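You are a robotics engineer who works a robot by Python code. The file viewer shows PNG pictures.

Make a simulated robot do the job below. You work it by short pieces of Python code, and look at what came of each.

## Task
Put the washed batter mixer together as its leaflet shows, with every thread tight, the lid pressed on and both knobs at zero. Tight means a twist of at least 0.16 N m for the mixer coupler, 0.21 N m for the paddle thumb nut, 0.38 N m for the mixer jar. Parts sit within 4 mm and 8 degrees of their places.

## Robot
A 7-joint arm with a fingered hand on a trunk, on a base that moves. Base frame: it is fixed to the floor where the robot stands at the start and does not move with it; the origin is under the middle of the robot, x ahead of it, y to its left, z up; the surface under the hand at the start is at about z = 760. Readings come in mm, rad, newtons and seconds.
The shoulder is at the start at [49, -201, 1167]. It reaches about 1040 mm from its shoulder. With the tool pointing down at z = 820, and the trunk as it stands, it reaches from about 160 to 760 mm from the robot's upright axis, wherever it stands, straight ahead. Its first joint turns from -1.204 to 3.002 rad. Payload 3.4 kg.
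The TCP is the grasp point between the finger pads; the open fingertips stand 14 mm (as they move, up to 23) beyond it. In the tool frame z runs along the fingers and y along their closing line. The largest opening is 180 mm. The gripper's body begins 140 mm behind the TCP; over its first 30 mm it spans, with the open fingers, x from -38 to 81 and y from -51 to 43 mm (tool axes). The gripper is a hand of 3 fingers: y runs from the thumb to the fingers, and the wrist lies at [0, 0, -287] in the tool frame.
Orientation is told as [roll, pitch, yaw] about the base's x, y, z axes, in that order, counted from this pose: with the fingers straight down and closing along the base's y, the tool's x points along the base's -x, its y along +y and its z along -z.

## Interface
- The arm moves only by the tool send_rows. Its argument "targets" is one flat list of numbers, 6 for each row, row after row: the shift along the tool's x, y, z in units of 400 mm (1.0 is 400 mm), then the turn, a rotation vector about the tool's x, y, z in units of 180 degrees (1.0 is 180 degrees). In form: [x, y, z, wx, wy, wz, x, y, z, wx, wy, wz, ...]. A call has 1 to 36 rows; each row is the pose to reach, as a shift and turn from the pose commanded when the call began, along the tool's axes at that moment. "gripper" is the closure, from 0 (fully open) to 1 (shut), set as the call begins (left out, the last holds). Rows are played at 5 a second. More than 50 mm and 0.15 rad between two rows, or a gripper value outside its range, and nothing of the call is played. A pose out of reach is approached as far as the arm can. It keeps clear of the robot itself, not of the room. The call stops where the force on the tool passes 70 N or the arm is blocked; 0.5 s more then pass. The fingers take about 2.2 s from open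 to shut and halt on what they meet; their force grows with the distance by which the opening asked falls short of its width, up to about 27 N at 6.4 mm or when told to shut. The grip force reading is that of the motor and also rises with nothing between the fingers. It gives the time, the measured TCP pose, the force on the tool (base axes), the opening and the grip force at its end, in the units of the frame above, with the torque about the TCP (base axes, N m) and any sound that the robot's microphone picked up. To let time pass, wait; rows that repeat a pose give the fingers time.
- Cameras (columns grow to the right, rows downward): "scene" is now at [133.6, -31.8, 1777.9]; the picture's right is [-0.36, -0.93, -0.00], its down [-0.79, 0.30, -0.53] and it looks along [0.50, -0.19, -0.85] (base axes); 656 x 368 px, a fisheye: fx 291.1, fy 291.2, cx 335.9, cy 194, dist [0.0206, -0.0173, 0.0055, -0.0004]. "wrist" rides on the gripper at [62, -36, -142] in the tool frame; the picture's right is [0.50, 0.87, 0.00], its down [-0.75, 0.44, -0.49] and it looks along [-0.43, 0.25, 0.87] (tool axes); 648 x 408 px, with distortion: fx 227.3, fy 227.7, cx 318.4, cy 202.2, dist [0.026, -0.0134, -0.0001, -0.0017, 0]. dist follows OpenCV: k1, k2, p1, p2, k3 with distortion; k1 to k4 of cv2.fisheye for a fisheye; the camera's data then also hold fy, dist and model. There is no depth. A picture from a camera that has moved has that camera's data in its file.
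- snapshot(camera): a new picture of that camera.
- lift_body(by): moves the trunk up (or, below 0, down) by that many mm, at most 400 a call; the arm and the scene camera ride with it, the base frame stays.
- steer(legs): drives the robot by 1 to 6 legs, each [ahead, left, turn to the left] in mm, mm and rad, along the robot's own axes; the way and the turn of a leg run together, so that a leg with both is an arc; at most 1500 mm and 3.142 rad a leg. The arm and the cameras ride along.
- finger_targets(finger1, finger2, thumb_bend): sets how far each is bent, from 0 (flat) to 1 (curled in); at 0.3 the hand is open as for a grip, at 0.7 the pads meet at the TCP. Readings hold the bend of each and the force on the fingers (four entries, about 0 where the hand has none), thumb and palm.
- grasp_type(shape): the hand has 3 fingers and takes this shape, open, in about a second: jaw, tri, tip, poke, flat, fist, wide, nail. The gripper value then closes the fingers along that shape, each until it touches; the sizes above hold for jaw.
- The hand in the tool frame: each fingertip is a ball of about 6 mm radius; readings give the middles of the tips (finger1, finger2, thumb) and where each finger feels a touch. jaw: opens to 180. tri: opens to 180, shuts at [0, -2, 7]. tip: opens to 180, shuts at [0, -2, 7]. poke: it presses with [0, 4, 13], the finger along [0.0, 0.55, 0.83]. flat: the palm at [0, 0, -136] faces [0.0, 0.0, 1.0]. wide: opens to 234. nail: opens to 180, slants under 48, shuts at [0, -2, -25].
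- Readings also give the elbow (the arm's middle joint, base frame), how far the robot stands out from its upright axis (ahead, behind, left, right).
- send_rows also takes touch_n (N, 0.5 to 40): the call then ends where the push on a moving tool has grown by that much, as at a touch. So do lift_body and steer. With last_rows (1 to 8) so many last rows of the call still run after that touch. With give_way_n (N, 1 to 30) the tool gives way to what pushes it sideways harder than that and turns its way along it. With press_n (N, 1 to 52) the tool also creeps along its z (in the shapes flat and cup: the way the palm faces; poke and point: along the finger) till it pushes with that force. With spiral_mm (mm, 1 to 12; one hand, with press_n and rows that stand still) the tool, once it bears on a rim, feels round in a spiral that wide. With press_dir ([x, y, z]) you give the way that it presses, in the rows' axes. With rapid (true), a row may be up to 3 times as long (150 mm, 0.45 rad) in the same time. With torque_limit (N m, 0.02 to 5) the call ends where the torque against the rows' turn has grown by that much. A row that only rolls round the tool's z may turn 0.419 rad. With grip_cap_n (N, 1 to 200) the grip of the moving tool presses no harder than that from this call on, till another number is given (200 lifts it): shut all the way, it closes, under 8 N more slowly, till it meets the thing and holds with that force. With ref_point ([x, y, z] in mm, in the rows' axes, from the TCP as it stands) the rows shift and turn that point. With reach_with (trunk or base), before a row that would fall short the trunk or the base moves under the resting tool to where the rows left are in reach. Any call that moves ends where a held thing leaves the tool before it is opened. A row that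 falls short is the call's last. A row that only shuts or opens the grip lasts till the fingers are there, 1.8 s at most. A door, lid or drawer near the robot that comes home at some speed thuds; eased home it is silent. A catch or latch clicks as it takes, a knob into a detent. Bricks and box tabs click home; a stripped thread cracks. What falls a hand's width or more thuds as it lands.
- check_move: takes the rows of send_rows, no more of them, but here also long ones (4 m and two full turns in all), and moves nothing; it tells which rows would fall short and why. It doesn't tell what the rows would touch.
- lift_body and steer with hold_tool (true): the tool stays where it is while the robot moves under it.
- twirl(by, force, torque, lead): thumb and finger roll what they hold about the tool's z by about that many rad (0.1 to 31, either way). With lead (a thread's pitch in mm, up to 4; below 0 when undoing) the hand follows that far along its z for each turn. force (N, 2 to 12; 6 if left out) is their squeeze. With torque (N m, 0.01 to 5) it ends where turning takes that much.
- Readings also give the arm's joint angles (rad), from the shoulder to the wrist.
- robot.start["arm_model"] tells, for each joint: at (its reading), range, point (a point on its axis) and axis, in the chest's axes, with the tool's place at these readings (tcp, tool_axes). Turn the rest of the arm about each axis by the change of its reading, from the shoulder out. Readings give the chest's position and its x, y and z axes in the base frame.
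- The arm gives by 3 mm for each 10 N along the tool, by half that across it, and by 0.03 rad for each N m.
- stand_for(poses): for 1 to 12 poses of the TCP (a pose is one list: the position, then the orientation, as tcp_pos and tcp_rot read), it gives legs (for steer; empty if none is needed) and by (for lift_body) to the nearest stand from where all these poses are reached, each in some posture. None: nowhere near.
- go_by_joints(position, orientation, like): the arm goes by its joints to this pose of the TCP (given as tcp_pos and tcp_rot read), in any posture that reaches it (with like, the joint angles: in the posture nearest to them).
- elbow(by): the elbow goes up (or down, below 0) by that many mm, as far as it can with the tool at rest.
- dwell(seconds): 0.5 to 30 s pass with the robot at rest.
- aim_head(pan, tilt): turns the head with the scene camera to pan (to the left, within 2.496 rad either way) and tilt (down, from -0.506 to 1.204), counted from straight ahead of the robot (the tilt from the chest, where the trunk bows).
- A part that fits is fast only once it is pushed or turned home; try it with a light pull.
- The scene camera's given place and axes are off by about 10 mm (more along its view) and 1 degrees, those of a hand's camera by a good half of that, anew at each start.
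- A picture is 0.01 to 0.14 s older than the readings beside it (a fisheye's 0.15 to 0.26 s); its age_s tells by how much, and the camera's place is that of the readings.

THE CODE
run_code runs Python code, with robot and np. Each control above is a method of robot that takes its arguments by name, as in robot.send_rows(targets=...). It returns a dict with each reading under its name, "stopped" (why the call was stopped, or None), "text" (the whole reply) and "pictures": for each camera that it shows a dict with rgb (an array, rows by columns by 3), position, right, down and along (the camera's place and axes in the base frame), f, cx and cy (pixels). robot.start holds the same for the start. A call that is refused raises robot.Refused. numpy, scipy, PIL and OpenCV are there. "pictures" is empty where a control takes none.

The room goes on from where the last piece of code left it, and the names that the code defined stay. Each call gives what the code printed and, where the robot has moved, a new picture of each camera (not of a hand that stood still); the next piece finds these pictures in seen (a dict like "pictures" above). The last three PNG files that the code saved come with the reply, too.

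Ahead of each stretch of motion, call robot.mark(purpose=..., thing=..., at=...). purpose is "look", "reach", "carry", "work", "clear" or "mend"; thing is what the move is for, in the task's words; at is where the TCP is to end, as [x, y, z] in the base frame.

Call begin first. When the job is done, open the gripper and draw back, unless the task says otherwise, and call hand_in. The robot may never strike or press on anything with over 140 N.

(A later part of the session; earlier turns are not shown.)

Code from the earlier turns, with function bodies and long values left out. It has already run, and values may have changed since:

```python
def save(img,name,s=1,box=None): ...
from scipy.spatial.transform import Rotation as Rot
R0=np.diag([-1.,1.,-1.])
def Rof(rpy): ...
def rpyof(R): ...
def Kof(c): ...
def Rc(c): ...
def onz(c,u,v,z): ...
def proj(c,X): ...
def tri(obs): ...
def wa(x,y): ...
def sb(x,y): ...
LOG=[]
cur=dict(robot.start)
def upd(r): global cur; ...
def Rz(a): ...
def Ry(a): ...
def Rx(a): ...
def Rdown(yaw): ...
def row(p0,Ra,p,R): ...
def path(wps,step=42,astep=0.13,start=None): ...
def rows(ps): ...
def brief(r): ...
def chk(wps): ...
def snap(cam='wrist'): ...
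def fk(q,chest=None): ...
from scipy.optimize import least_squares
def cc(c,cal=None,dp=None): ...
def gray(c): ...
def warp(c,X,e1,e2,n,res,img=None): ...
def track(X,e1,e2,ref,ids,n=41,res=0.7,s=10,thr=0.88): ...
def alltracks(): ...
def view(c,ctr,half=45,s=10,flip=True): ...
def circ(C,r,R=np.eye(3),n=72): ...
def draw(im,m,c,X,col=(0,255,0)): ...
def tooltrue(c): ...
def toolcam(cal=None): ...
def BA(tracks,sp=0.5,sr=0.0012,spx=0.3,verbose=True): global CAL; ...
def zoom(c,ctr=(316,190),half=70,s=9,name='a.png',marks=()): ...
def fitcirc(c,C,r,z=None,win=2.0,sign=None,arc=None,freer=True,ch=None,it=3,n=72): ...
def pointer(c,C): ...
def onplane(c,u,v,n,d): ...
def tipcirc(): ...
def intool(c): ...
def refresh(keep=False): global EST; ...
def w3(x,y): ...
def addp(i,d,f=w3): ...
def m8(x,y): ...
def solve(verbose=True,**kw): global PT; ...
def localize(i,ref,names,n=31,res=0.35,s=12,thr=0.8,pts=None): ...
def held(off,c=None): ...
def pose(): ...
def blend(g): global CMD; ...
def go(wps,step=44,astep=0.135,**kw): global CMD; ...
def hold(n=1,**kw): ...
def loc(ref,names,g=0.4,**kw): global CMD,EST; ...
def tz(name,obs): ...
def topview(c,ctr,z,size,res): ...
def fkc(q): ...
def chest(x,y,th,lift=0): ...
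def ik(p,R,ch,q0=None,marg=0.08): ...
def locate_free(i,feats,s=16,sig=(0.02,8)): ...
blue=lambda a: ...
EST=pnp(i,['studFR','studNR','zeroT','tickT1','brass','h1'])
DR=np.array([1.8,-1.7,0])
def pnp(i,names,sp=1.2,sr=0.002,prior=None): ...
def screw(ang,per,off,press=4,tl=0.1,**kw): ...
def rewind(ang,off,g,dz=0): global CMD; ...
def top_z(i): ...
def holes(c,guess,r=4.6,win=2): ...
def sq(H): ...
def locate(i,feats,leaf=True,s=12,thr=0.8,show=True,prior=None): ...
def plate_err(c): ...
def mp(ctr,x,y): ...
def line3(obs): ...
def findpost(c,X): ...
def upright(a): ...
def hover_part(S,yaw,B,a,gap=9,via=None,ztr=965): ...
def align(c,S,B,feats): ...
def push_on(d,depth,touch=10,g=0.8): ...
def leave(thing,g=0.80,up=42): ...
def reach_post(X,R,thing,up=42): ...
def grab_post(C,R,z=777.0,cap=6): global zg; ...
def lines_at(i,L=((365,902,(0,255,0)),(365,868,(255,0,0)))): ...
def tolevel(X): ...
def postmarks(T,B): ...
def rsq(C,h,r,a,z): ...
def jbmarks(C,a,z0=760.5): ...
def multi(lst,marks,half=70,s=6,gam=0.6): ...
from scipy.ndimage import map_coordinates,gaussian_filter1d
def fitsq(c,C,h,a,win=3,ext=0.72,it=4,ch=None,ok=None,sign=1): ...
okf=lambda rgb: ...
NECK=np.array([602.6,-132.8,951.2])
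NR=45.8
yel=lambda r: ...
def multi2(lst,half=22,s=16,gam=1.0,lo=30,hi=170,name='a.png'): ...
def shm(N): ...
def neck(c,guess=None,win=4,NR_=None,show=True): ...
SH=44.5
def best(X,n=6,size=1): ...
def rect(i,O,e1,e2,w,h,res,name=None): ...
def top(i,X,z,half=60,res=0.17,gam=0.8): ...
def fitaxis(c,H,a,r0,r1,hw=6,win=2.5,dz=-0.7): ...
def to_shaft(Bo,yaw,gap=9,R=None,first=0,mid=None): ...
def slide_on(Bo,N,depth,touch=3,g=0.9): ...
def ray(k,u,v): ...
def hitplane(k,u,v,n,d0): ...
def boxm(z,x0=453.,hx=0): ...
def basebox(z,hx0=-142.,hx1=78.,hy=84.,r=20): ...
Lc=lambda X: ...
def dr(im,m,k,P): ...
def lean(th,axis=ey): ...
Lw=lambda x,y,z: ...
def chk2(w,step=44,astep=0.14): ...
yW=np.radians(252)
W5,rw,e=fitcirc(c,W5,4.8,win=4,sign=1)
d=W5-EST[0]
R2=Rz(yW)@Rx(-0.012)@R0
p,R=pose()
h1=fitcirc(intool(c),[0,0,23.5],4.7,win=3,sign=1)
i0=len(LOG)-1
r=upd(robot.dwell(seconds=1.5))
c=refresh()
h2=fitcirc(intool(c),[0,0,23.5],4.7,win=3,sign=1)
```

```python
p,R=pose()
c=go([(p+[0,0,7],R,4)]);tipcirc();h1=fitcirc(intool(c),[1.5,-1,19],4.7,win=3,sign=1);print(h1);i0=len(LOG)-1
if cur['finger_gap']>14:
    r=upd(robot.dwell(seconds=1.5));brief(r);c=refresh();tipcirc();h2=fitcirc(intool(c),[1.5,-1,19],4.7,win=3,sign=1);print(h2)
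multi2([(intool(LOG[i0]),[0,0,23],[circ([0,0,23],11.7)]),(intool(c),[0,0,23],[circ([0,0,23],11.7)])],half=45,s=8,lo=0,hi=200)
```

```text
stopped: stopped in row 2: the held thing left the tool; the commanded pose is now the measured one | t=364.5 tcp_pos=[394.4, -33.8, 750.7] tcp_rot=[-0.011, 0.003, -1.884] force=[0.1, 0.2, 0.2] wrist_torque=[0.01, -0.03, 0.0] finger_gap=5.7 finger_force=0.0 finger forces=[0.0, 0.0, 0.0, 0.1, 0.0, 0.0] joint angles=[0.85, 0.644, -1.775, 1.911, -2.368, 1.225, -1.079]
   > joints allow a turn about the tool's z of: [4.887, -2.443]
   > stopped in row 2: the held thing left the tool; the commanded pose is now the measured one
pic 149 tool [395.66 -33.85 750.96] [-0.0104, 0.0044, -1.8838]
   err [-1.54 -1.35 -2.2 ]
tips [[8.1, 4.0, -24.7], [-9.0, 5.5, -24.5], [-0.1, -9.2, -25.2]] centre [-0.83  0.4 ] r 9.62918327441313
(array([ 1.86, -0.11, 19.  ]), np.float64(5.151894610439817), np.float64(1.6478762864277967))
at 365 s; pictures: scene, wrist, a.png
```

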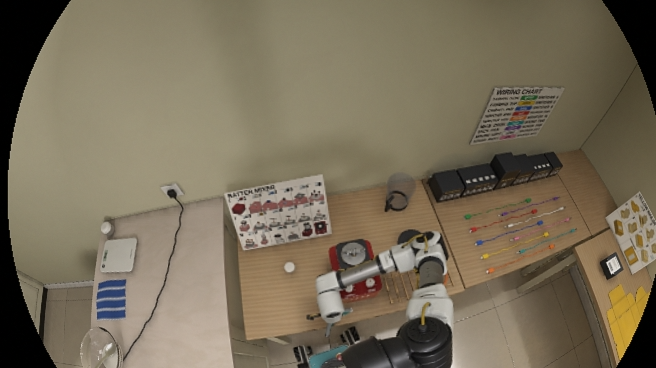

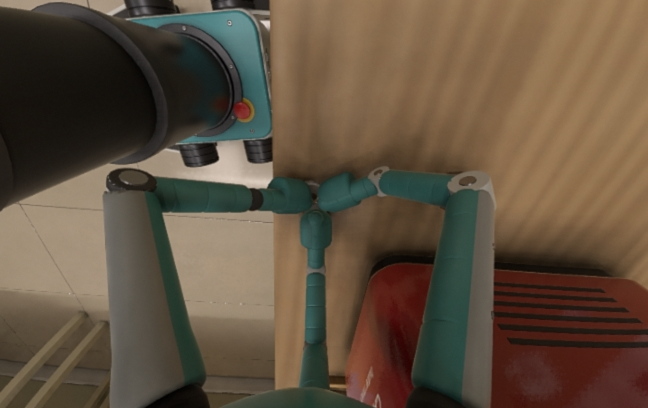

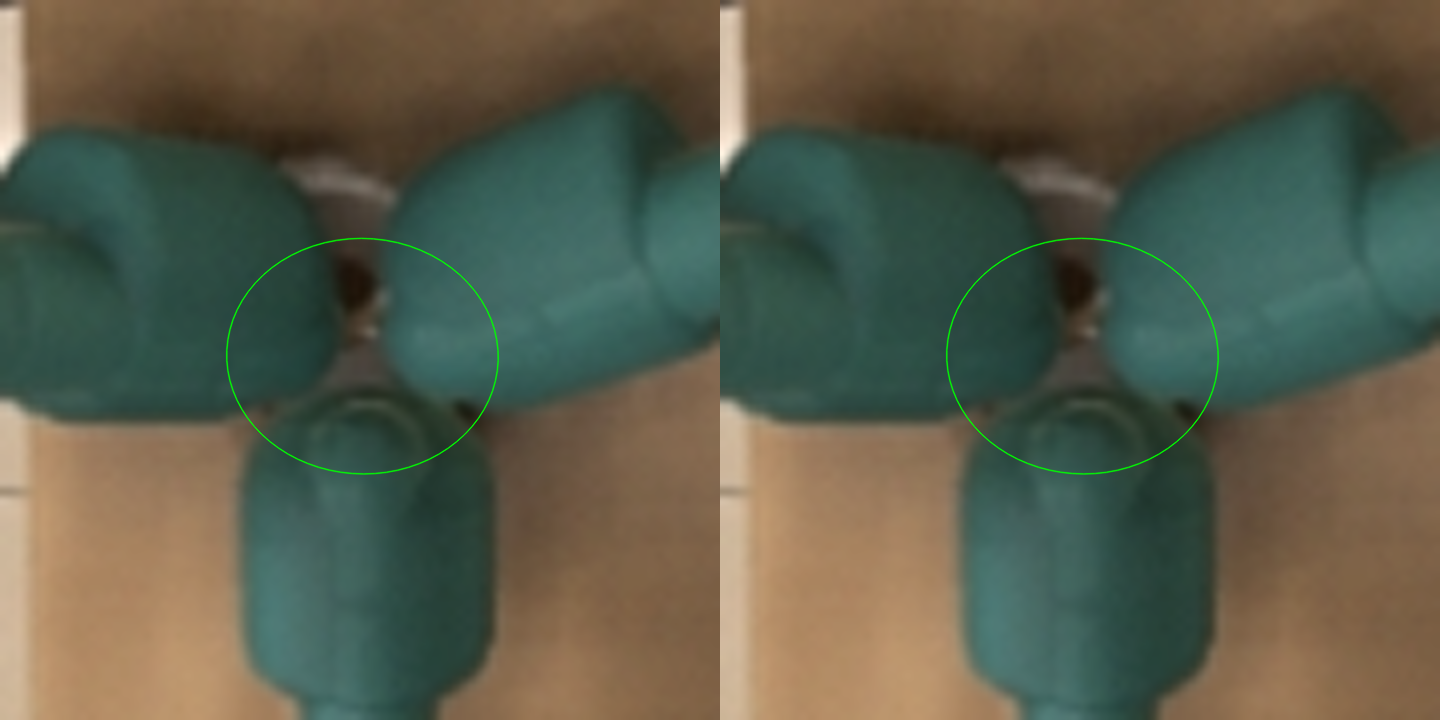

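```python
c=hold(1,gripper=0.83,grip_cap_n=5)
W5,rw,e=fitcirc(c,[396,-33.5,765.5],4.8,win=4,sign=1);print(W5,rw,e,tolevel(W5));tipcirc()
p,R=pose();d=W5-EST[0];R2=Rz(yW)@Rx(-0.018)@R0
c=go([(p+[d[0],d[1],-3],R2,3),(p+[d[0],d[1],-13],R2,2.5)],touch_n=2.5)
print(fitcirc(intool(c),[0,0,22.5],4.7,win=3,sign=1))
c=hold(4,gripper=1,grip_cap_n=2.2,press_n=2);tipcirc();print(fitcirc(intool(c),[0,0,22.5],4.7,win=3,sign=1));i0=len(LOG)-1
zoom(intool(c),half=45,s=8)
```

```text
stopped: None | t=365.3 tcp_pos=[394.0, -33.5, 750.8] tcp_rot=[-0.011, 0.003, -1.884] force=[-0.3, 0.8, -0.8] wrist_torque=[-0.01, -0.02, 0.01] finger_gap=29.8 finger_force=0.0 finger forces=[0.0, 0.1, 0.0, 0.0, 0.0, 0.0] joint angles=[0.85, 0.644, -1.775, 1.909, -2.368, 1.225, -1.077]
   > mean force: [-0.15, -0.23, 0.33]
   > joints allow a turn about the tool's z of: [4.887, -2.443]
pic 150 tool [394.25 -33.18 751.67] [-0.0107, 0.0041, -1.8831]
[390.62 -33.47 765.5 ] 4.752617757713631 0.11907367267665861 [ 1.34 -3.51 13.8 ]
tips [[17.4, 10.6, -23.5], [-19.9, 11.6, -24.7], [0.0, -20.9, -25.4]] centre [-1.53  0.5 ] r 21.458030045867755
stopped: stopped in row 6: the force on the tool changed by as much as was asked; the commanded pose now lies on the row's line, as far along as the tool got | t=367.1 tcp_pos=[390.8, -34.7, 741.6] tcp_rot=[-0.022, 0.004, -1.884] force=[-0.2, -0.1, 0.6] wrist_torque=[0.03, 0.01, 0.01] finger_gap=30.9 finger_force=0.1 finger forces=[0.0, 0.0, 0.0, 0.1, 0.9, 0.0] joint angles=[0.836, 0.639, -1.778, 1.888, -2.368, 1.208, -1.086]
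   > touch: [-, -, [0.3, -19.9, -17.0]]
   > joints allow a turn about the tool's z of: [4.887, -2.443]
   > stopped in row 6: the force on the tool changed by as much as was asked; the commanded pose now lies on the row's line, as far along as the tool got
pic 151 tool [391.89 -33.1  743.05] [-0.0199, -0.0005, -1.8833]
   err [-0.14  1.05  5.09]
(array([-0.01,  0.04, 22.5 ]), np.float64(4.758169899556237), np.float64(0.14369838542501606))
stopped: None | t=368.6 tcp_pos=[390.3, -33.0, 742.0] tcp_rot=[-0.022, 0.004, -1.884] force=[-0.7, -1.2, 1.5] wrist_torque=[-0.04, 0.0, -0.01] finger_gap=20.4 finger_force=2.0 finger forces=[1.8, 1.9, 0.1, 0.0, 1.8, 0.0] joint angles=[0.836, 0.635, -1.778, 1.887, -2.368, 1.208, -1.086]
   > mean force: [-0.41, -0.34, 1.01]
   > touch: [[10.9, 5.6, -23.0], [-11.4, 5.6, -23.4], [-0.5, -12.5, -22.6]]
   > joints allow a turn about the tool's z of: [4.887, -2.443]
pic 152 tool [390.94 -31.91 741.98] [-0.019, 0.0027, -1.8834]
tips [[14.4, 9.5, -25.1], [-15.2, 8.7, -24.8], [-0.7, -16.8, -25.4]] centre [-0.16  0.38] r 17.18554500270952
(array([ 0.79,  1.13, 22.5 ]), np.float64(4.795958649298394), np.float64(0.1475221715961419))
at 369 s; pictures: scene, wrist, a.png
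```

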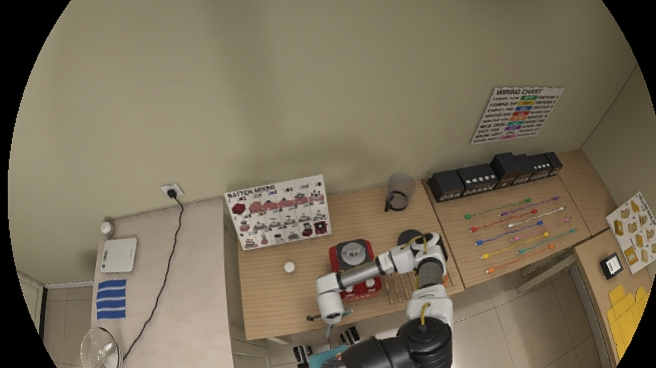

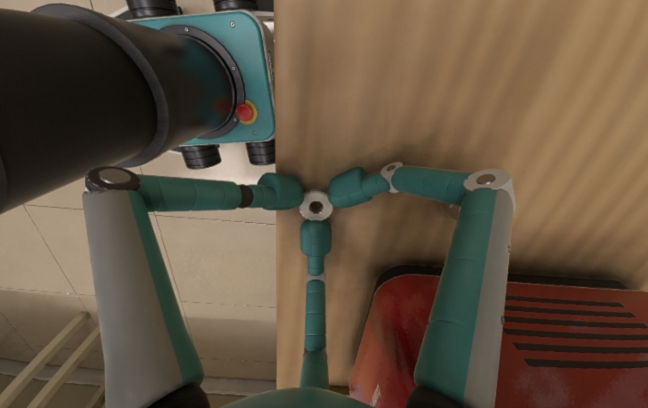

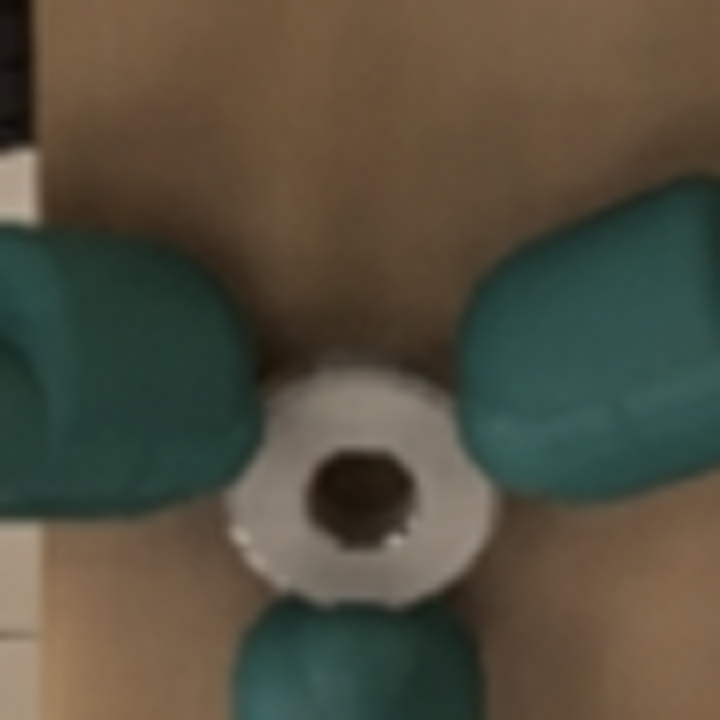

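```python
p,R=pose();ids=[]
c=go([(p+[0,0,9],R,4.5)]);ids.append(len(LOG)-1)
for k_ in range(3):
    if cur['finger_gap']<14: break
    r=upd(robot.dwell(seconds=0.7));brief(r);c=refresh();ids.append(len(LOG)-1)
for i in ids: print(i,fitcirc(intool(LOG[i]),[0,0,22.5],4.7,win=3,sign=1),LOG[i]['tips'])
multi2([(intool(LOG[i]),[0,0,23],[circ([0,0,23],11.7)]) for i in ids],half=45,s=8,lo=0,hi=200)
```

```text
stopped: stopped in row 2: the held thing left the tool; the commanded pose is now the measured one | t=369.7 tcp_pos=[392.0, -33.8, 749.8] tcp_rot=[-0.022, 0.004, -1.884] force=[-1.2, 0.4, 0.1] wrist_torque=[0.0, -0.02, 0.01] finger_gap=6.3 finger_force=0.3 finger forces=[0.0, 0.1, 0.1, 0.1, 0.1, 0.1] joint angles=[0.846, 0.641, -1.775, 1.908, -2.361, 1.222, -1.08]
   > joints allow a turn about the tool's z of: [4.887, -2.443]
   > stopped in row 2: the held thing left the tool; the commanded pose is now the measured one
pic 153 tool [392.06 -32.89 751.2 ] [-0.0204, 0.0016, -1.8827]
   err [ 1.11 -0.98  0.22]
153 (array([-0.17,  0.66, 22.5 ]), np.float64(3.135231032698874), np.float64(0.32721691384959584)) [[8.4, 5.4, -24.5], [-7.7, 4.7, -25.3], [0.2, -8.5, -25.2]]
at 370 s; pictures: scene, wrist, a.png
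```

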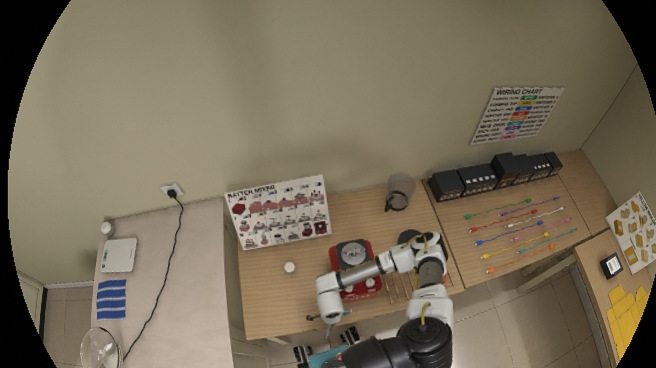

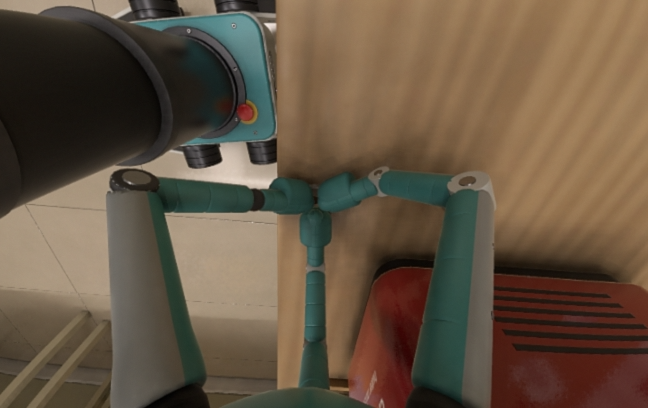

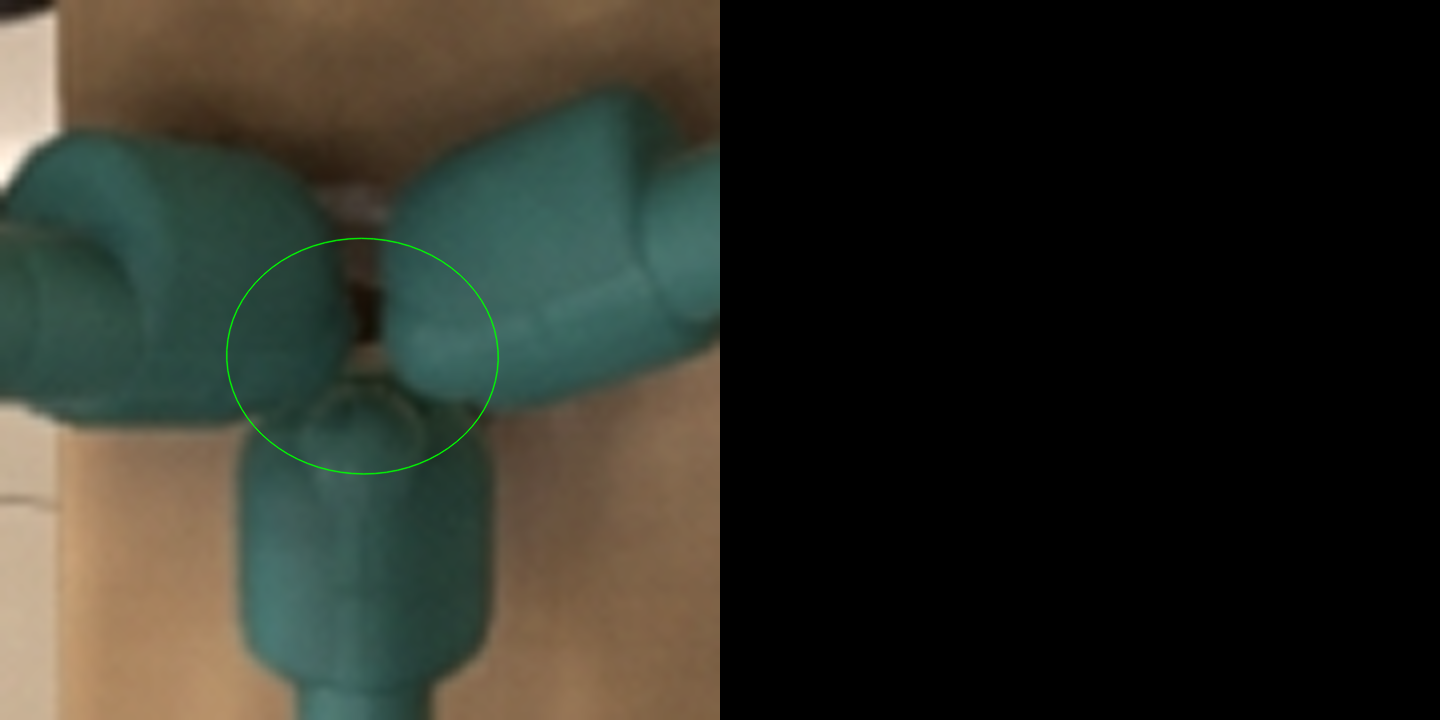

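```python
c=hold(1,gripper=0.83,grip_cap_n=12)
W5,rw,e=fitcirc(c,[391,-33,765.5],4.8,win=4,sign=1);print(W5,rw,e,tolevel(W5));tipcirc()
p,R=pose();d=W5-EST[0];R2=Rz(yW)@Rx(-0.018)@R0
c=go([(p+[d[0],d[1],-3],R2,3),(p+[d[0],d[1],-13],R2,2.5)],touch_n=2.5)
print(fitcirc(intool(c),[0,0,22.5],4.7,win=3,sign=1))
c=hold(3,gripper=1,grip_cap_n=13,press_n=4);tipcirc();print(fitcirc(intool(c),[0,0,22.5],4.7,win=3,sign=1));i0=len(LOG)-1
zoom(intool(c),half=45,s=8)
```

```text
stopped: None | t=370.5 tcp_pos=[391.9, -34.2, 749.6] tcp_rot=[-0.022, 0.004, -1.884] force=[-0.8, -0.6, 1.1] wrist_torque=[-0.01, -0.02, 0.02] finger_gap=29.3 finger_force=0.1 finger forces=[0.1, 0.0, 0.0, 0.1, 0.1, 0.0] joint angles=[0.845, 0.642, -1.775, 1.908, -2.361, 1.222, -1.08]
   > mean force: [0.1, 0.0, 0.19]
   > joints allow a turn about the tool's z of: [4.887, -2.443]
pic 154 tool [391.94 -33.13 751.02] [-0.0204, 0.0013, -1.8827]
[391.74 -34.8  765.5 ] 4.701554729294564 0.1800843119955574 [ 1.63  0.03 14.49]
tips [[17.9, 10.7, -23.9], [-17.1, 10.9, -23.8], [-0.1, -21.3, -24.2]] centre [ 0.34 -0.48] r 20.822070535782427
stopped: stopped in row 6: the force on the tool changed by as much as was asked; the commanded pose now lies on the row's line, as far along as the tool got | t=372.2 tcp_pos=[391.5, -34.7, 742.1] tcp_rot=[-0.022, 0.004, -1.884] force=[0.3, -0.3, 0.0] wrist_torque=[0.01, 0.02, 0.01] finger_gap=30.2 finger_force=0.0 finger forces=[0.1, 0.1, 0.0, 0.0, 0.6, 0.0] joint angles=[0.836, 0.641, -1.778, 1.888, -2.368, 1.208, -1.087]
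   > touch: [-, -, [-1.1, -21.3, -17.8]]
   > joints allow a turn about the tool's z of: [4.887, -2.443]
   > stopped in row 6: the force on the tool changed by as much as was asked; the commanded pose now lies on the row's line, as far along as the tool got
pic 155 tool [390.58 -33.25 742.17] [-0.022, 0.0029, -1.883]
   err [-1.28  1.32  3.97]
(array([-0.12, -0.67, 22.5 ]), np.float64(4.782866197211491), np.float64(0.12460872412431305))
stopped: None | t=374.0 tcp_pos=[391.5, -34.8, 742.0] tcp_rot=[-0.022, 0.004, -1.884] force=[0.6, 1.3, 2.7] wrist_torque=[-0.01, 0.02, -0.02] finger_gap=19.7 finger_force=5.3 finger forces=[4.4, 3.8, 0.0, 0.1, 3.8, 0.1] joint angles=[0.836, 0.641, -1.778, 1.89, -2.368, 1.206, -1.087]
   > mean force: [0.13, 0.5, 3.92]
   > touch: [[10.9, 6.6, -22.1], [-9.5, 5.5, -22.0], [0.3, -11.9, -23.3]]
   > joints allow a turn about the tool's z of: [4.887, -2.443]
pic 156 tool [390.6  -33.3  742.15] [-0.0219, 0.0032, -1.883]
tips [[14.0, 8.3, -25.1], [-13.4, 8.1, -26.6], [0.5, -14.8, -25.9]] centre [0.35 0.78] r 15.58071874078376
(array([ 0.18,  0.45, 22.5 ]), np.float64(4.744294206734598), np.float64(0.1569119268959966))
at 374 s; pictures: scene, wrist, a.png
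```

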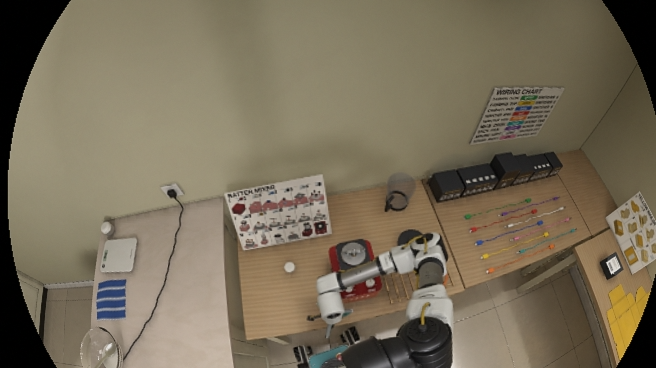

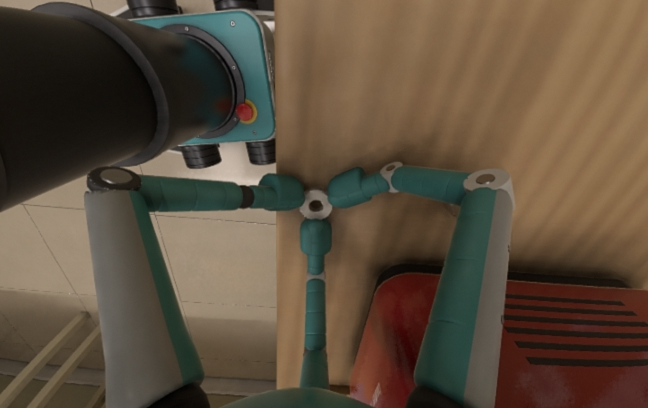

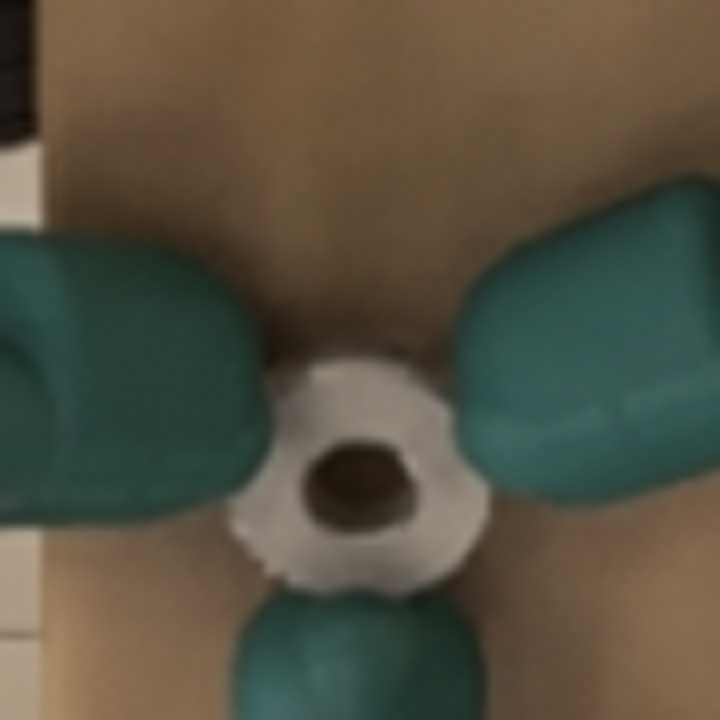

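```python
p,R=pose();R2=Rz(yW)@Rx(-0.05)@R0;ids=[len(LOG)-1]
T=rows(path([(p,R2,1)],1,0.011));T=T+T[-6:]*4
r=upd(robot.send_rows(targets=T,press_n=26,ref_point=[0,0,-20]));brief(r);c=refresh();blend(1);tipcirc();ids.append(len(LOG)-1)
for i in ids: print(i,fitcirc(intool(LOG[i]),[0,0,22.5],4.7,win=3,sign=1))
multi2([(intool(LOG[i]),[0,0,23],[circ([0,0,23],11.7)]) for i in ids],half=45,s=8,lo=0,hi=200)
```

```text
stopped: None | t=376.0 tcp_pos=[390.4, -33.0, 738.6] tcp_rot=[-0.043, 0.005, -1.886] force=[0.3, -3.2, 24.0] wrist_torque=[-0.01, -0.19, 0.03] finger_gap=23.3 finger_force=13.2 finger forces=[19.2, 20.6, 0.1, 0.1, 15.3, 0.1] joint angles=[0.833, 0.644, -1.773, 1.866, -2.34, 1.178, -1.115]
   > mean force: [-0.06, -3.5, 24.15]
   > touch: [[13.1, 8.9, -23.3], [-14.2, 10.1, -22.9], [0.0, -10.8, -25.9]]
   > joints allow a turn about the tool's z of: [4.887, -2.443]
pic 157 tool [389.53 -32.54 738.42] [-0.0443, 0.0054, -1.8862]
tips [[12.9, 8.9, -27.2], [-13.6, 8.6, -27.8], [0.2, -13.5, -27.6]] centre [-0.27  1.57] r 15.073230904891805
156 (array([ 0.18,  0.45, 22.5 ]), np.float64(4.744294206734598), np.float64(0.1569119268959966))
157 (array([ 2.65,  2.28, 22.5 ]), np.float64(4.919836937949993), np.float64(0.14542321756144777))
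at 376 s; pictures: scene, wrist, a.png
```

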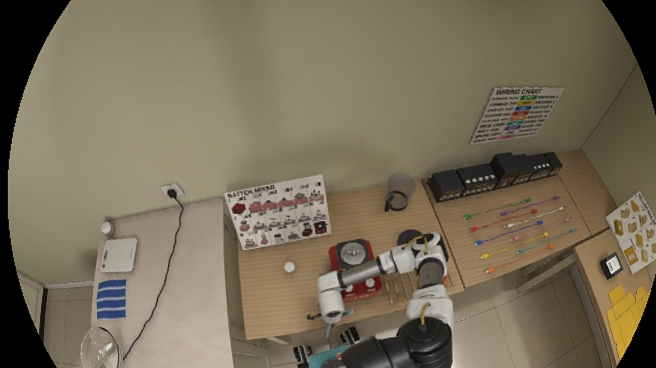

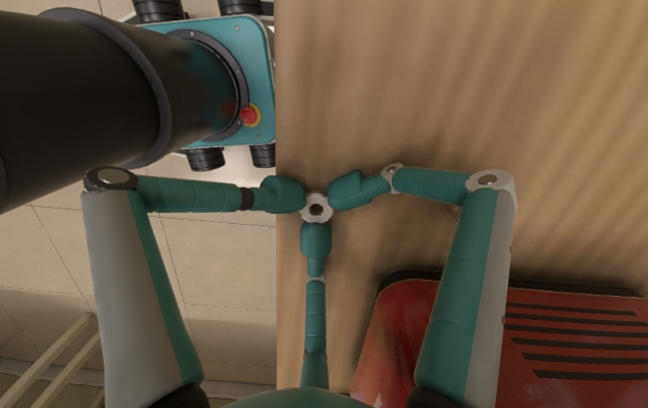

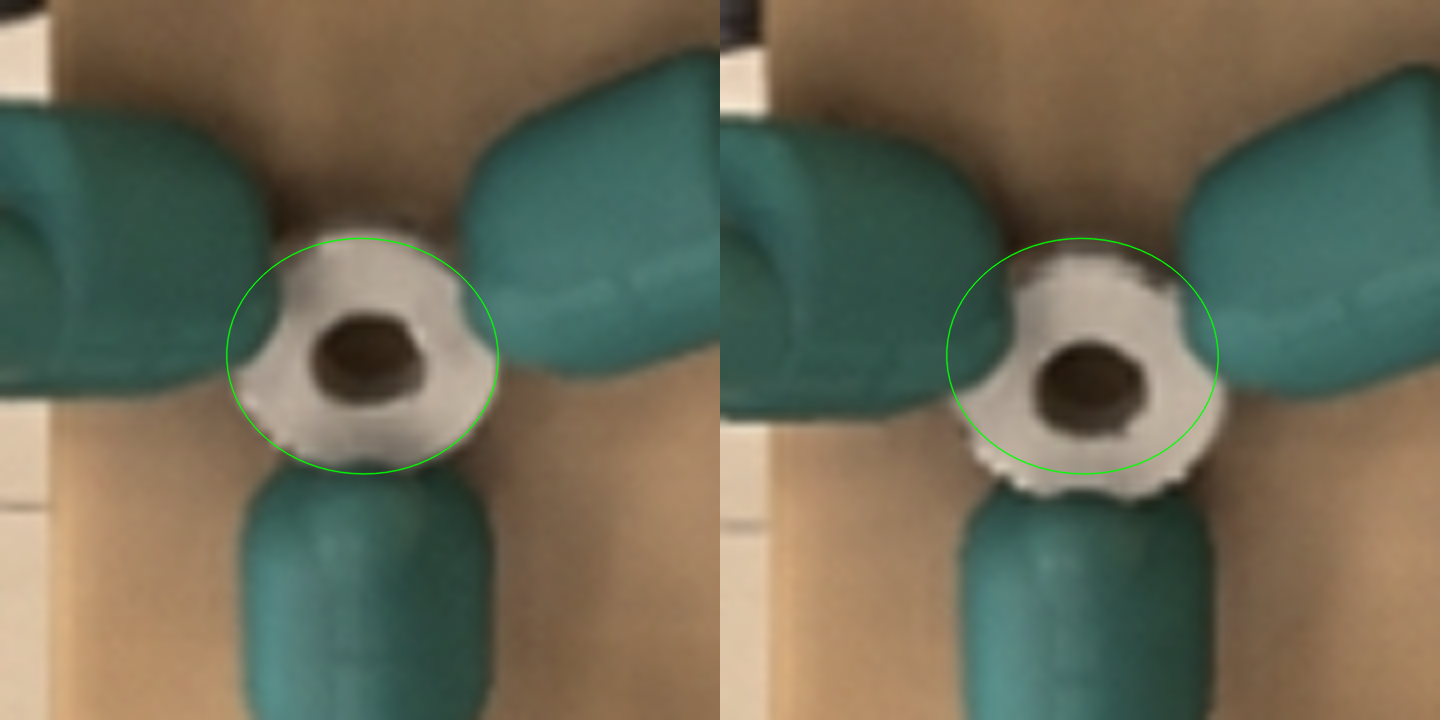

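```python
p,R=pose();ids=[]
c=go([(p+[0,0,19],R,6.5)]);ids.append(len(LOG)-1);blend(1)
for k_ in range(3):
    if cur['finger_gap']<13: break
    r=upd(robot.dwell(seconds=0.7));brief(r);c=refresh();ids.append(len(LOG)-1)
for i in ids: print(i,fitcirc(intool(LOG[i]),[0,0,22.5],4.7,win=3,sign=1),LOG[i]['tips'])
multi2([(intool(LOG[i]),[0,0,23],[circ([0,0,23],11.7)]) for i in ids],half=45,s=8,lo=0,hi=200)
```

```text
stopped: None | t=377.0 tcp_pos=[388.9, -35.0, 748.5] tcp_rot=[-0.046, -0.001, -1.889] force=[-0.6, 0.3, -0.5] wrist_torque=[-0.03, 0.0, -0.01] finger_gap=20.2 finger_force=13.0 finger forces=[11.0, 11.2, 0.0, 0.0, 10.4, 0.0] joint angles=[0.845, 0.654, -1.77, 1.897, -2.332, 1.197, -1.107]
   > touch: [[9.6, 4.7, -23.4], [-9.8, 4.7, -22.4], [1.1, -11.6, -21.0]]
   > joints allow a turn about the tool's z of: [4.887, -2.443]
pic 158 tool [389.35 -34.44 749.32] [-0.047, 0.0009, -1.8863]
   err [-0.18 -1.9  -8.1 ]
stopped: None | t=377.7 tcp_pos=[388.8, -35.1, 748.5] tcp_rot=[-0.046, -0.001, -1.889] force=[0.1, -0.7, -0.8] wrist_torque=[0.0, -0.02, 0.01] finger_gap=20.2 finger_force=13.3 finger forces=[10.9, 11.3, 0.1, 0.1, 10.4, 0.0] joint angles=[0.845, 0.654, -1.77, 1.897, -2.332, 1.197, -1.107]
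   > mean force: [-0.06, -0.01, -0.18]
   > touch: [[10.0, 5.1, -23.2], [-9.6, 3.8, -23.3], [0.9, -12.0, -20.4]]
pic 159 tool [389.14 -34.48 749.23] [-0.0477, 0.0004, -1.8863]
stopped: None | t=378.4 tcp_pos=[388.7, -35.1, 748.4] tcp_rot=[-0.046, -0.001, -1.889] force=[-0.5, 0.2, -0.6] wrist_torque=[0.0, 0.02, 0.02] finger_gap=20.2 finger_force=12.6 finger forces=[11.6, 10.5, 0.0, 0.0, 10.4, 0.0] joint angles=[0.845, 0.654, -1.77, 1.897, -2.332, 1.197, -1.107]
   > mean force: [-0.38, -0.01, -0.24]
   > touch: [[10.3, 4.5, -24.3], [-10.2, 4.0, -22.8], [0.9, -12.1, -21.0]]
pic 160 tool [389.03 -34.47 749.13] [-0.0478, 0.0004, -1.8862]
stopped: None | t=379.1 tcp_pos=[388.7, -35.1, 748.4] tcp_rot=[-0.046, -0.001, -1.889] force=[-0.5, -0.5, 0.2] wrist_torque=[0.0, -0.01, 0.03] finger_gap=20.2 finger_force=12.7 finger forces=[11.5, 10.6, 0.1, 0.0, 10.2, 0.0] joint angles=[0.845, 0.654, -1.77, 1.897, -2.332, 1.197, -1.107]
   > mean force: [-0.07, 0.09, -0.25]
   > touch: [[10.6, 4.5, -24.0], [-9.7, 4.5, -22.4], [0.7, -11.7, -21.1]]
pic 161 tool [389.04 -34.47 749.13] [-0.0477, 0.0005, -1.8863]
158 (array([ 1.  , -0.41, 22.5 ]), np.float64(4.98645160259223), np.float64(0.23018503814075414)) [[13.3, 8.3, -26.0], [-13.7, 6.3, -27.3], [0.0, -12.6, -27.4]]
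159 (array([ 0.99, -0.39, 22.5 ]), np.float64(4.973154176862056), np.float64(0.27261338863045503)) [[13.3, 8.3, -26.0], [-13.7, 6.3, -27.3], [0.0, -12.6, -27.4]]
160 (array([ 0.98, -0.27, 22.5 ]), np.float64(4.962356048308896), np.float64(0.18352388639234107)) [[13.3, 8.3, -26.0], [-13.0, 7.1, -26.4], [0.0, -12.6, -27.4]]
161 (array([ 0.96, -0.3 , 22.5 ]), np.float64(4.95854278504089), np.float64(0.16818208544381644)) [[13.3, 8.3, -26.0], [-13.0, 7.1, -26.4], [0.0, -12.6, -27.4]]
at 379 s; pictures: scene, wrist, a.png
```

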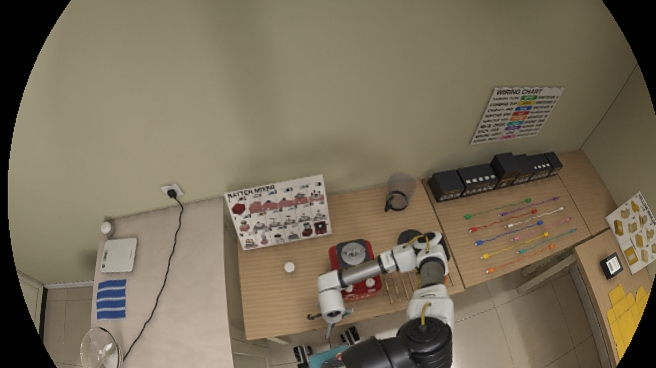

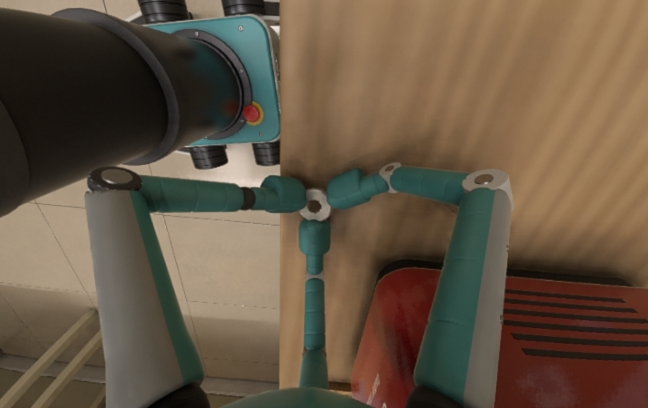

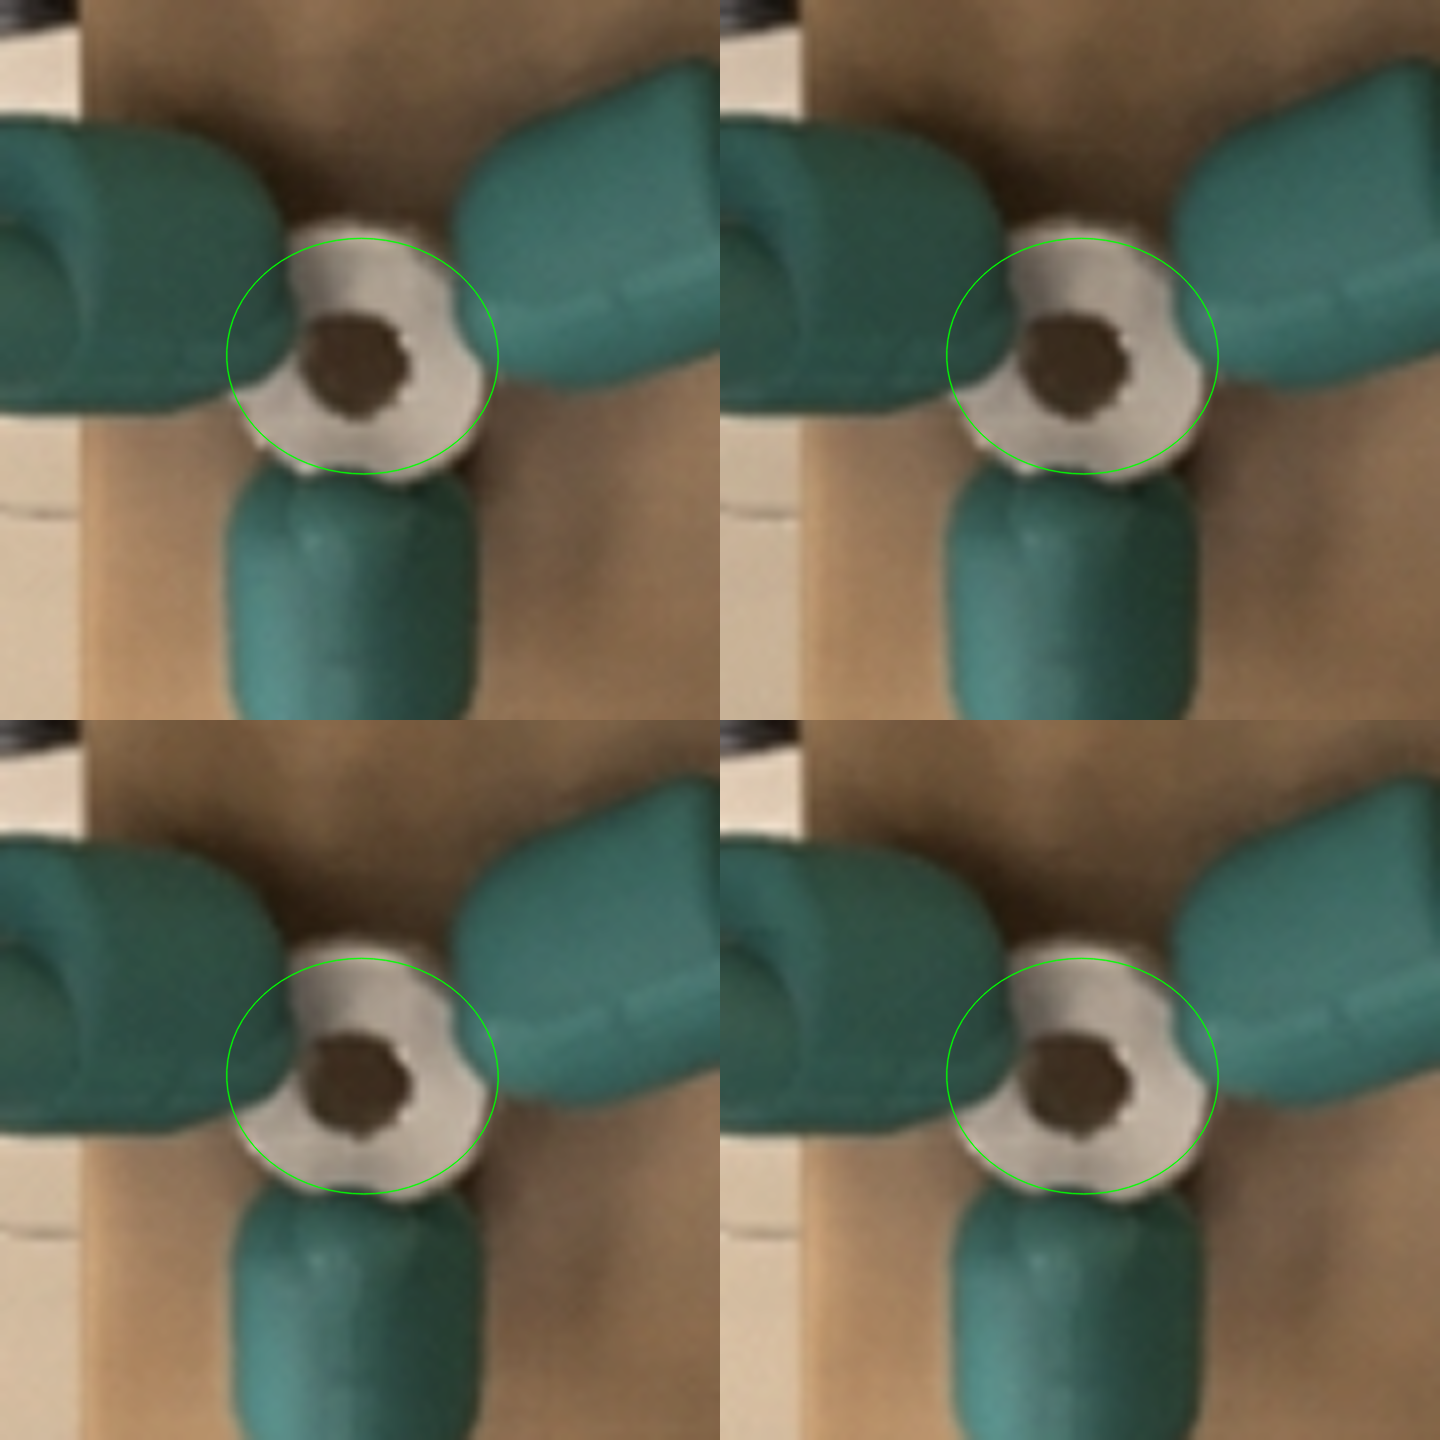

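```python
def ringfit(c,C,n0=(0,0),rin=4.75,rout=11.7,free_r=False,fixz=None,show=True):
    k=cc(c);g=gray(c);x=np.r_[C,n0,rin,rout].astype(float);a=np.linspace(0,2*np.pi,90,endpoint=False)
    def pts(x,r,a): 
        Rr=Rot.from_rotvec([x[3],x[4],0]).as_matrix();return x[:3]+np.stack([np.cos(a)*r,np.sin(a)*r,0*a*r],-1)@Rr.T
    for it in range(5):
        obs=[]
        for w_,sg in ((5,1),(6,-1)):
            t=np.linspace(-1.6,1.6,33)
            for aa in a:
                uv=proj(k,pts(x,x[w_]+t,aa+0*t));I=map_coordinates(g,[uv[:,1],uv[:,0]],order=3)
                rgb=np.stack([map_coordinates(c['rgb'][...,q].astype(float),[uv[:,1],uv[:,0]],order=1) for q in range(3)],1)
                ins=rgb[-1] if sg==1 else rgb[0]
                if ins[0]<95 or ins[1]>ins[0]: continue
                if w_==6 and np.cos(aa-np.radians(210))>0.3: continue
                D=sg*gaussian_filter1d(I,3,order=1,mode='nearest');j=D.argmax()
                if 1<j<31 and D[j]>1.0: obs.append((w_,uv[j]))
        def f(y):
            y=y.copy()
            if not free_r: y[5:]=rin,rout
            if fixz is not None: y[2]=fixz
            Rr=Rot.from_rotvec([y[3],y[4],0]).as_matrix();n=Rr[:,2]
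            P=k['position']+D_*((y[:3]-k['position'])@n/(D_@n))[:,None]
            return np.linalg.norm(P-y[:3],axis=1)-np.where(W_==5,y[5],y[6])
        D_=np.array([ray(k,*o[1]) for o in obs]);W_=np.array([o[0] for o in obs])
        s_=least_squares(f,x,loss='cauchy',f_scale=0.15);x=s_.x
        if not free_r: x[5:]=rin,rout
        if fixz is not None: x[2]=fixz
    if show: print(x[:3].round(2),np.degrees(x[3:5]).round(1),x[5:].round(2),(W_==5).sum(),(W_==6).sum(),np.median(abs(s_.fun)).round(3))
    return x
for i in (139,151,155): ringfit(intool(LOG[i]),[0,0,22.8],free_r=True,fixz=22.8)
for i in (158,159,160,161):
    for z in (22,23.5,25): x=ringfit(intool(LOG[i]),[1,-0.3,z],(0.1,0),free_r=True,fixz=z)
```

```text
[-1.26  0.24 22.8 ] [-1.1  0.5] [ 4.72 11.56] 90 54 0.091
[-0.15 -0.02 22.8 ] [ 0.1 -0.4] [ 4.75 11.54] 90 54 0.093
[-0.28 -0.81 22.8 ] [2.3 0.9] [ 4.74 11.4 ] 90 54 0.097
[ 1.28 -0.06 22.  ] [16.  -7.9] [ 4.78 11.27] 70 37 0.108
[ 0.52 -0.46 23.5 ] [16.2 -7.2] [ 4.75 11.14] 70 37 0.111
[-0.26 -0.87 25.  ] [15.9 -7.1] [ 4.69 11.05] 70 37 0.105
[ 1.29 -0.11 22.  ] [15.9 -7.5] [ 4.8  11.28] 69 36 0.116
[ 0.5  -0.48 23.5 ] [15.5 -8.2] [ 4.72 11.13] 68 36 0.114
[-0.28 -0.87 25.  ] [15.6 -8.7] [ 4.66 10.99] 68 36 0.12
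[ 1.19 -0.12 22.  ] [12.3 -4. ] [ 4.84 11.45] 69 37 0.106
[ 0.42 -0.55 23.5 ] [13.1 -3.3] [ 4.8  11.38] 70 37 0.109
[-0.35 -0.94 25.  ] [12.9 -3.6] [ 4.73 11.22] 69 37 0.112
[ 1.18 -0.18 22.  ] [13.3 -3.3] [ 4.84 11.52] 69 37 0.114
[ 0.42 -0.59 23.5 ] [13.5 -3. ] [ 4.78 11.4 ] 69 37 0.115
[-0.37 -0.97 25.  ] [13.4 -3.3] [ 4.73 11.26] 69 37 0.11
at 379 s; pictures: none, as the robot has not moved
```

```python
aw=Rot.from_rotvec(np.radians([13.2,-3.2,0])).apply([0,0,1.]);Hw=np.array([0.35,-0.6,23.6]);Bw=Hw-5*aw
RW=Rz(np.radians(277.3))@upright(aw)@R0
robot.mark(purpose='carry',thing='washer',at=list(NECK+DR+[0,0,10]))
p,R=pose();mid=[(p+[6,4,40],R,14),(np.array([412,-20,860]),R,30),(np.array([462,-25,945]),Rot.from_matrix([R,RW]).mean().as_matrix()),(np.array([535,-80,998]),RW)]
w=to_shaft(Bw,0,R=RW,mid=mid);print(w[-1][0]);r=chk2(w,36)
if r['text'].startswith('every'):
    c=go(w,step=36)
    N=neck(c);x=ringfit(intool(c),Hw,np.radians([13,-3]),free_r=True,fixz=23.6);tipcirc()
    print('bottom',held(Bw),'shaft top',N+[0,0,SH],'axis',EST[1]@R0@aw)
    zoom(c,half=80,s=6,marks=[circ(N,NR),circ(N+[0,0,SH],4),circ(held(Hw),11.5),circ(held(Hw),4.75)])
```

```text
[ 599.43 -133.46  986.64]
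every row is in reach
stopped: None | t=383.0 tcp_pos=[599.9, -132.9, 985.9] tcp_rot=[-0.231, 0.049, -1.451] force=[0.2, -0.4, 0.2] wrist_torque=[0.0, 0.0, 0.01] finger_gap=19.6 finger_force=13.0 finger forces=[12.3, 10.4, 0.0, 0.0, 10.1, 0.0] joint angles=[1.248, 1.002, -1.524, 1.726, -1.574, 1.489, -2.278]
   > touch: [[10.9, 5.5, -24.3], [-8.8, 5.4, -24.5], [1.0, -11.6, -19.9]]
   > joints allow a turn about the tool's z of: [5.236, -0.698]
pic 162 tool [ 599.49 -132.27  986.91] [-0.2319, 0.0472, -1.4522]
   err [0.07 1.19 0.27]
neck [ 603.12 -134.23  950.91] n 117 res 0.07605414253755344
[ 0.08 -0.53 23.6 ] [16.  -3.5] [ 4.6  11.03] 73 36 0.067
tips [[13.8, 7.1, -26.5], [-13.0, 7.1, -26.4], [0.0, -12.6, -27.4]] centre [0.4 1.8] r 14.40885270475622
bottom [ 604.47 -133.17 1004.97] shaft top [ 603.12 -134.23  995.41] axis [0.   0.01 1.  ]
at 383 s; pictures: scene, wrist, a.png
```

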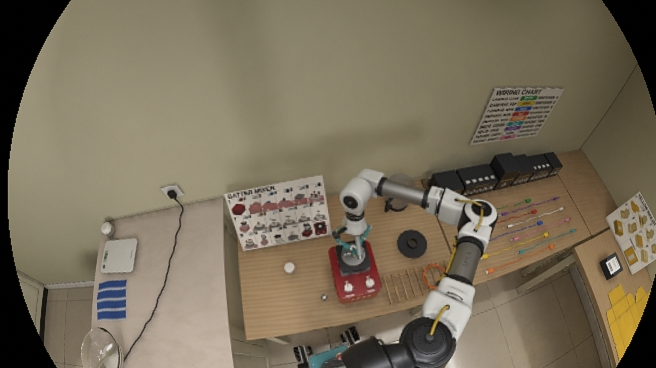

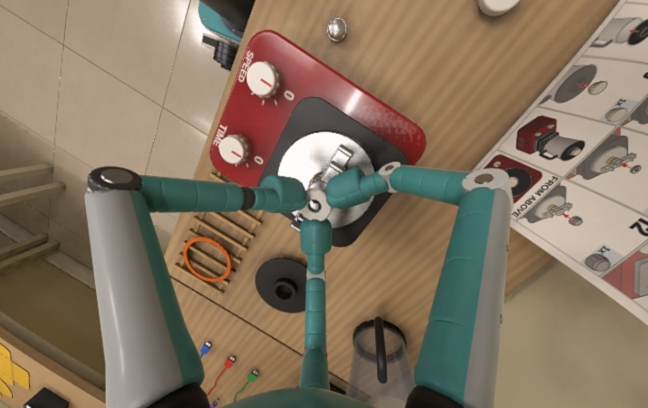

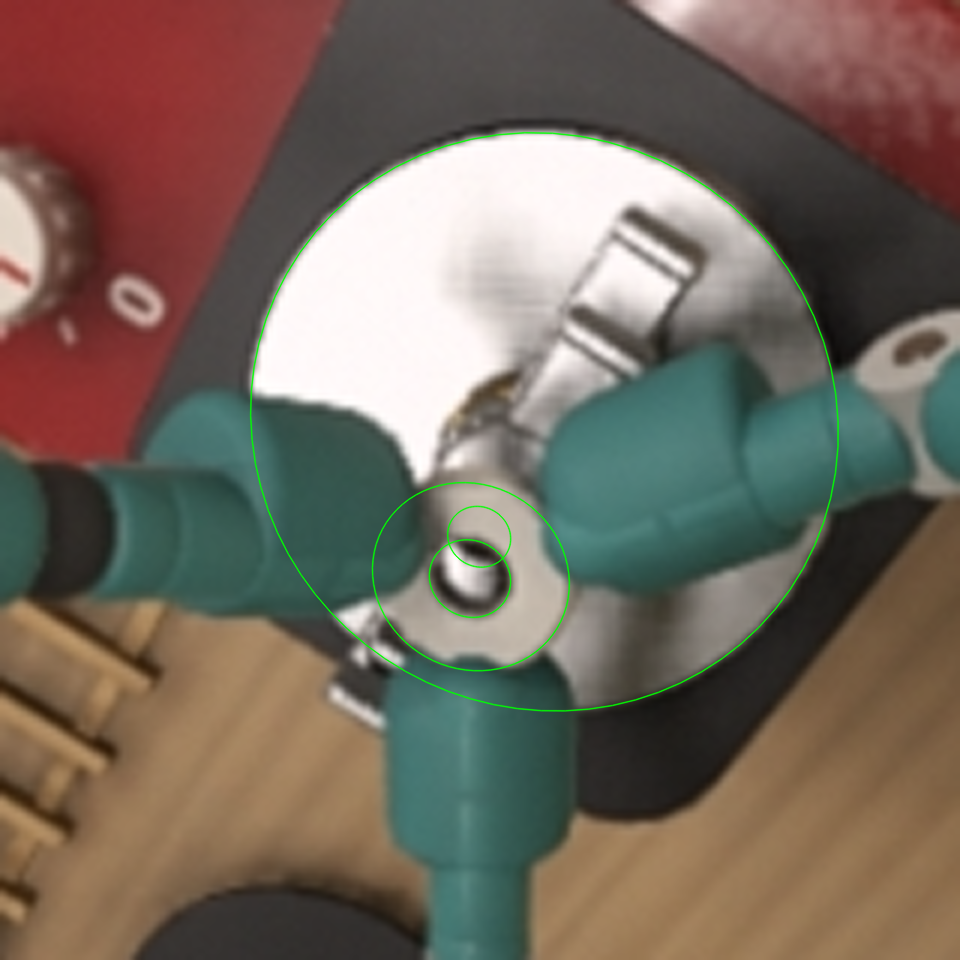

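```python
Hw=np.array([0.25,-0.5,23.4]);Bw=Hw-5*aw
c=slide_on(Bw,N,17,touch=2.5)
N=neck(c);print('bottom',held(Bw),held(Bw)[2]-N[2]);tipcirc()
zoom(c,half=80,s=6,marks=[circ(N,NR),circ(N+[0,0,SH],4),circ(held(Hw),11.5)])
```

```text
d [-1.38 -1.17 -9.35]
stopped: stopped in row 9: the force on the tool changed by as much as was asked; the commanded pose now lies on the row's line, as far along as the tool got | t=385.5 tcp_pos=[598.2, -133.4, 962.8] tcp_rot=[-0.231, 0.045, -1.45] force=[-0.5, -1.4, 1.4] wrist_torque=[-0.01, 0.0, -0.02] finger_gap=19.7 finger_force=12.6 finger forces=[11.2, 11.9, 0.0, 0.1, 12.6, 0.1] joint angles=[1.211, 0.991, -1.532, 1.702, -1.6, 1.45, -2.29]
   > touch: [[9.8, 4.2, -24.8], [-9.5, 4.4, -24.3], [0.4, -13.4, -20.8]]
   > joints allow a turn about the tool's z of: [5.236, -0.698]
   > stopped in row 9: the force on the tool changed by as much as was asked; the commanded pose now lies on the row's line, as far along as the tool got
pic 163 tool [ 598.9  -133.05  963.18] [-0.2304, 0.0478, -1.4506]
   err [0.7  1.05 5.8 ]
neck [ 603.18 -134.01  950.96] n 119 res 0.07408875127305259
bottom [ 603.89 -133.84  981.04] 30.0832241653344
tips [[11.9, 7.6, -26.3], [-13.1, 5.2, -27.5], [0.5, -13.9, -26.9]] centre [0.   0.14] r 14.045625537922643
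at 385 s; pictures: scene, wrist, a.png
```

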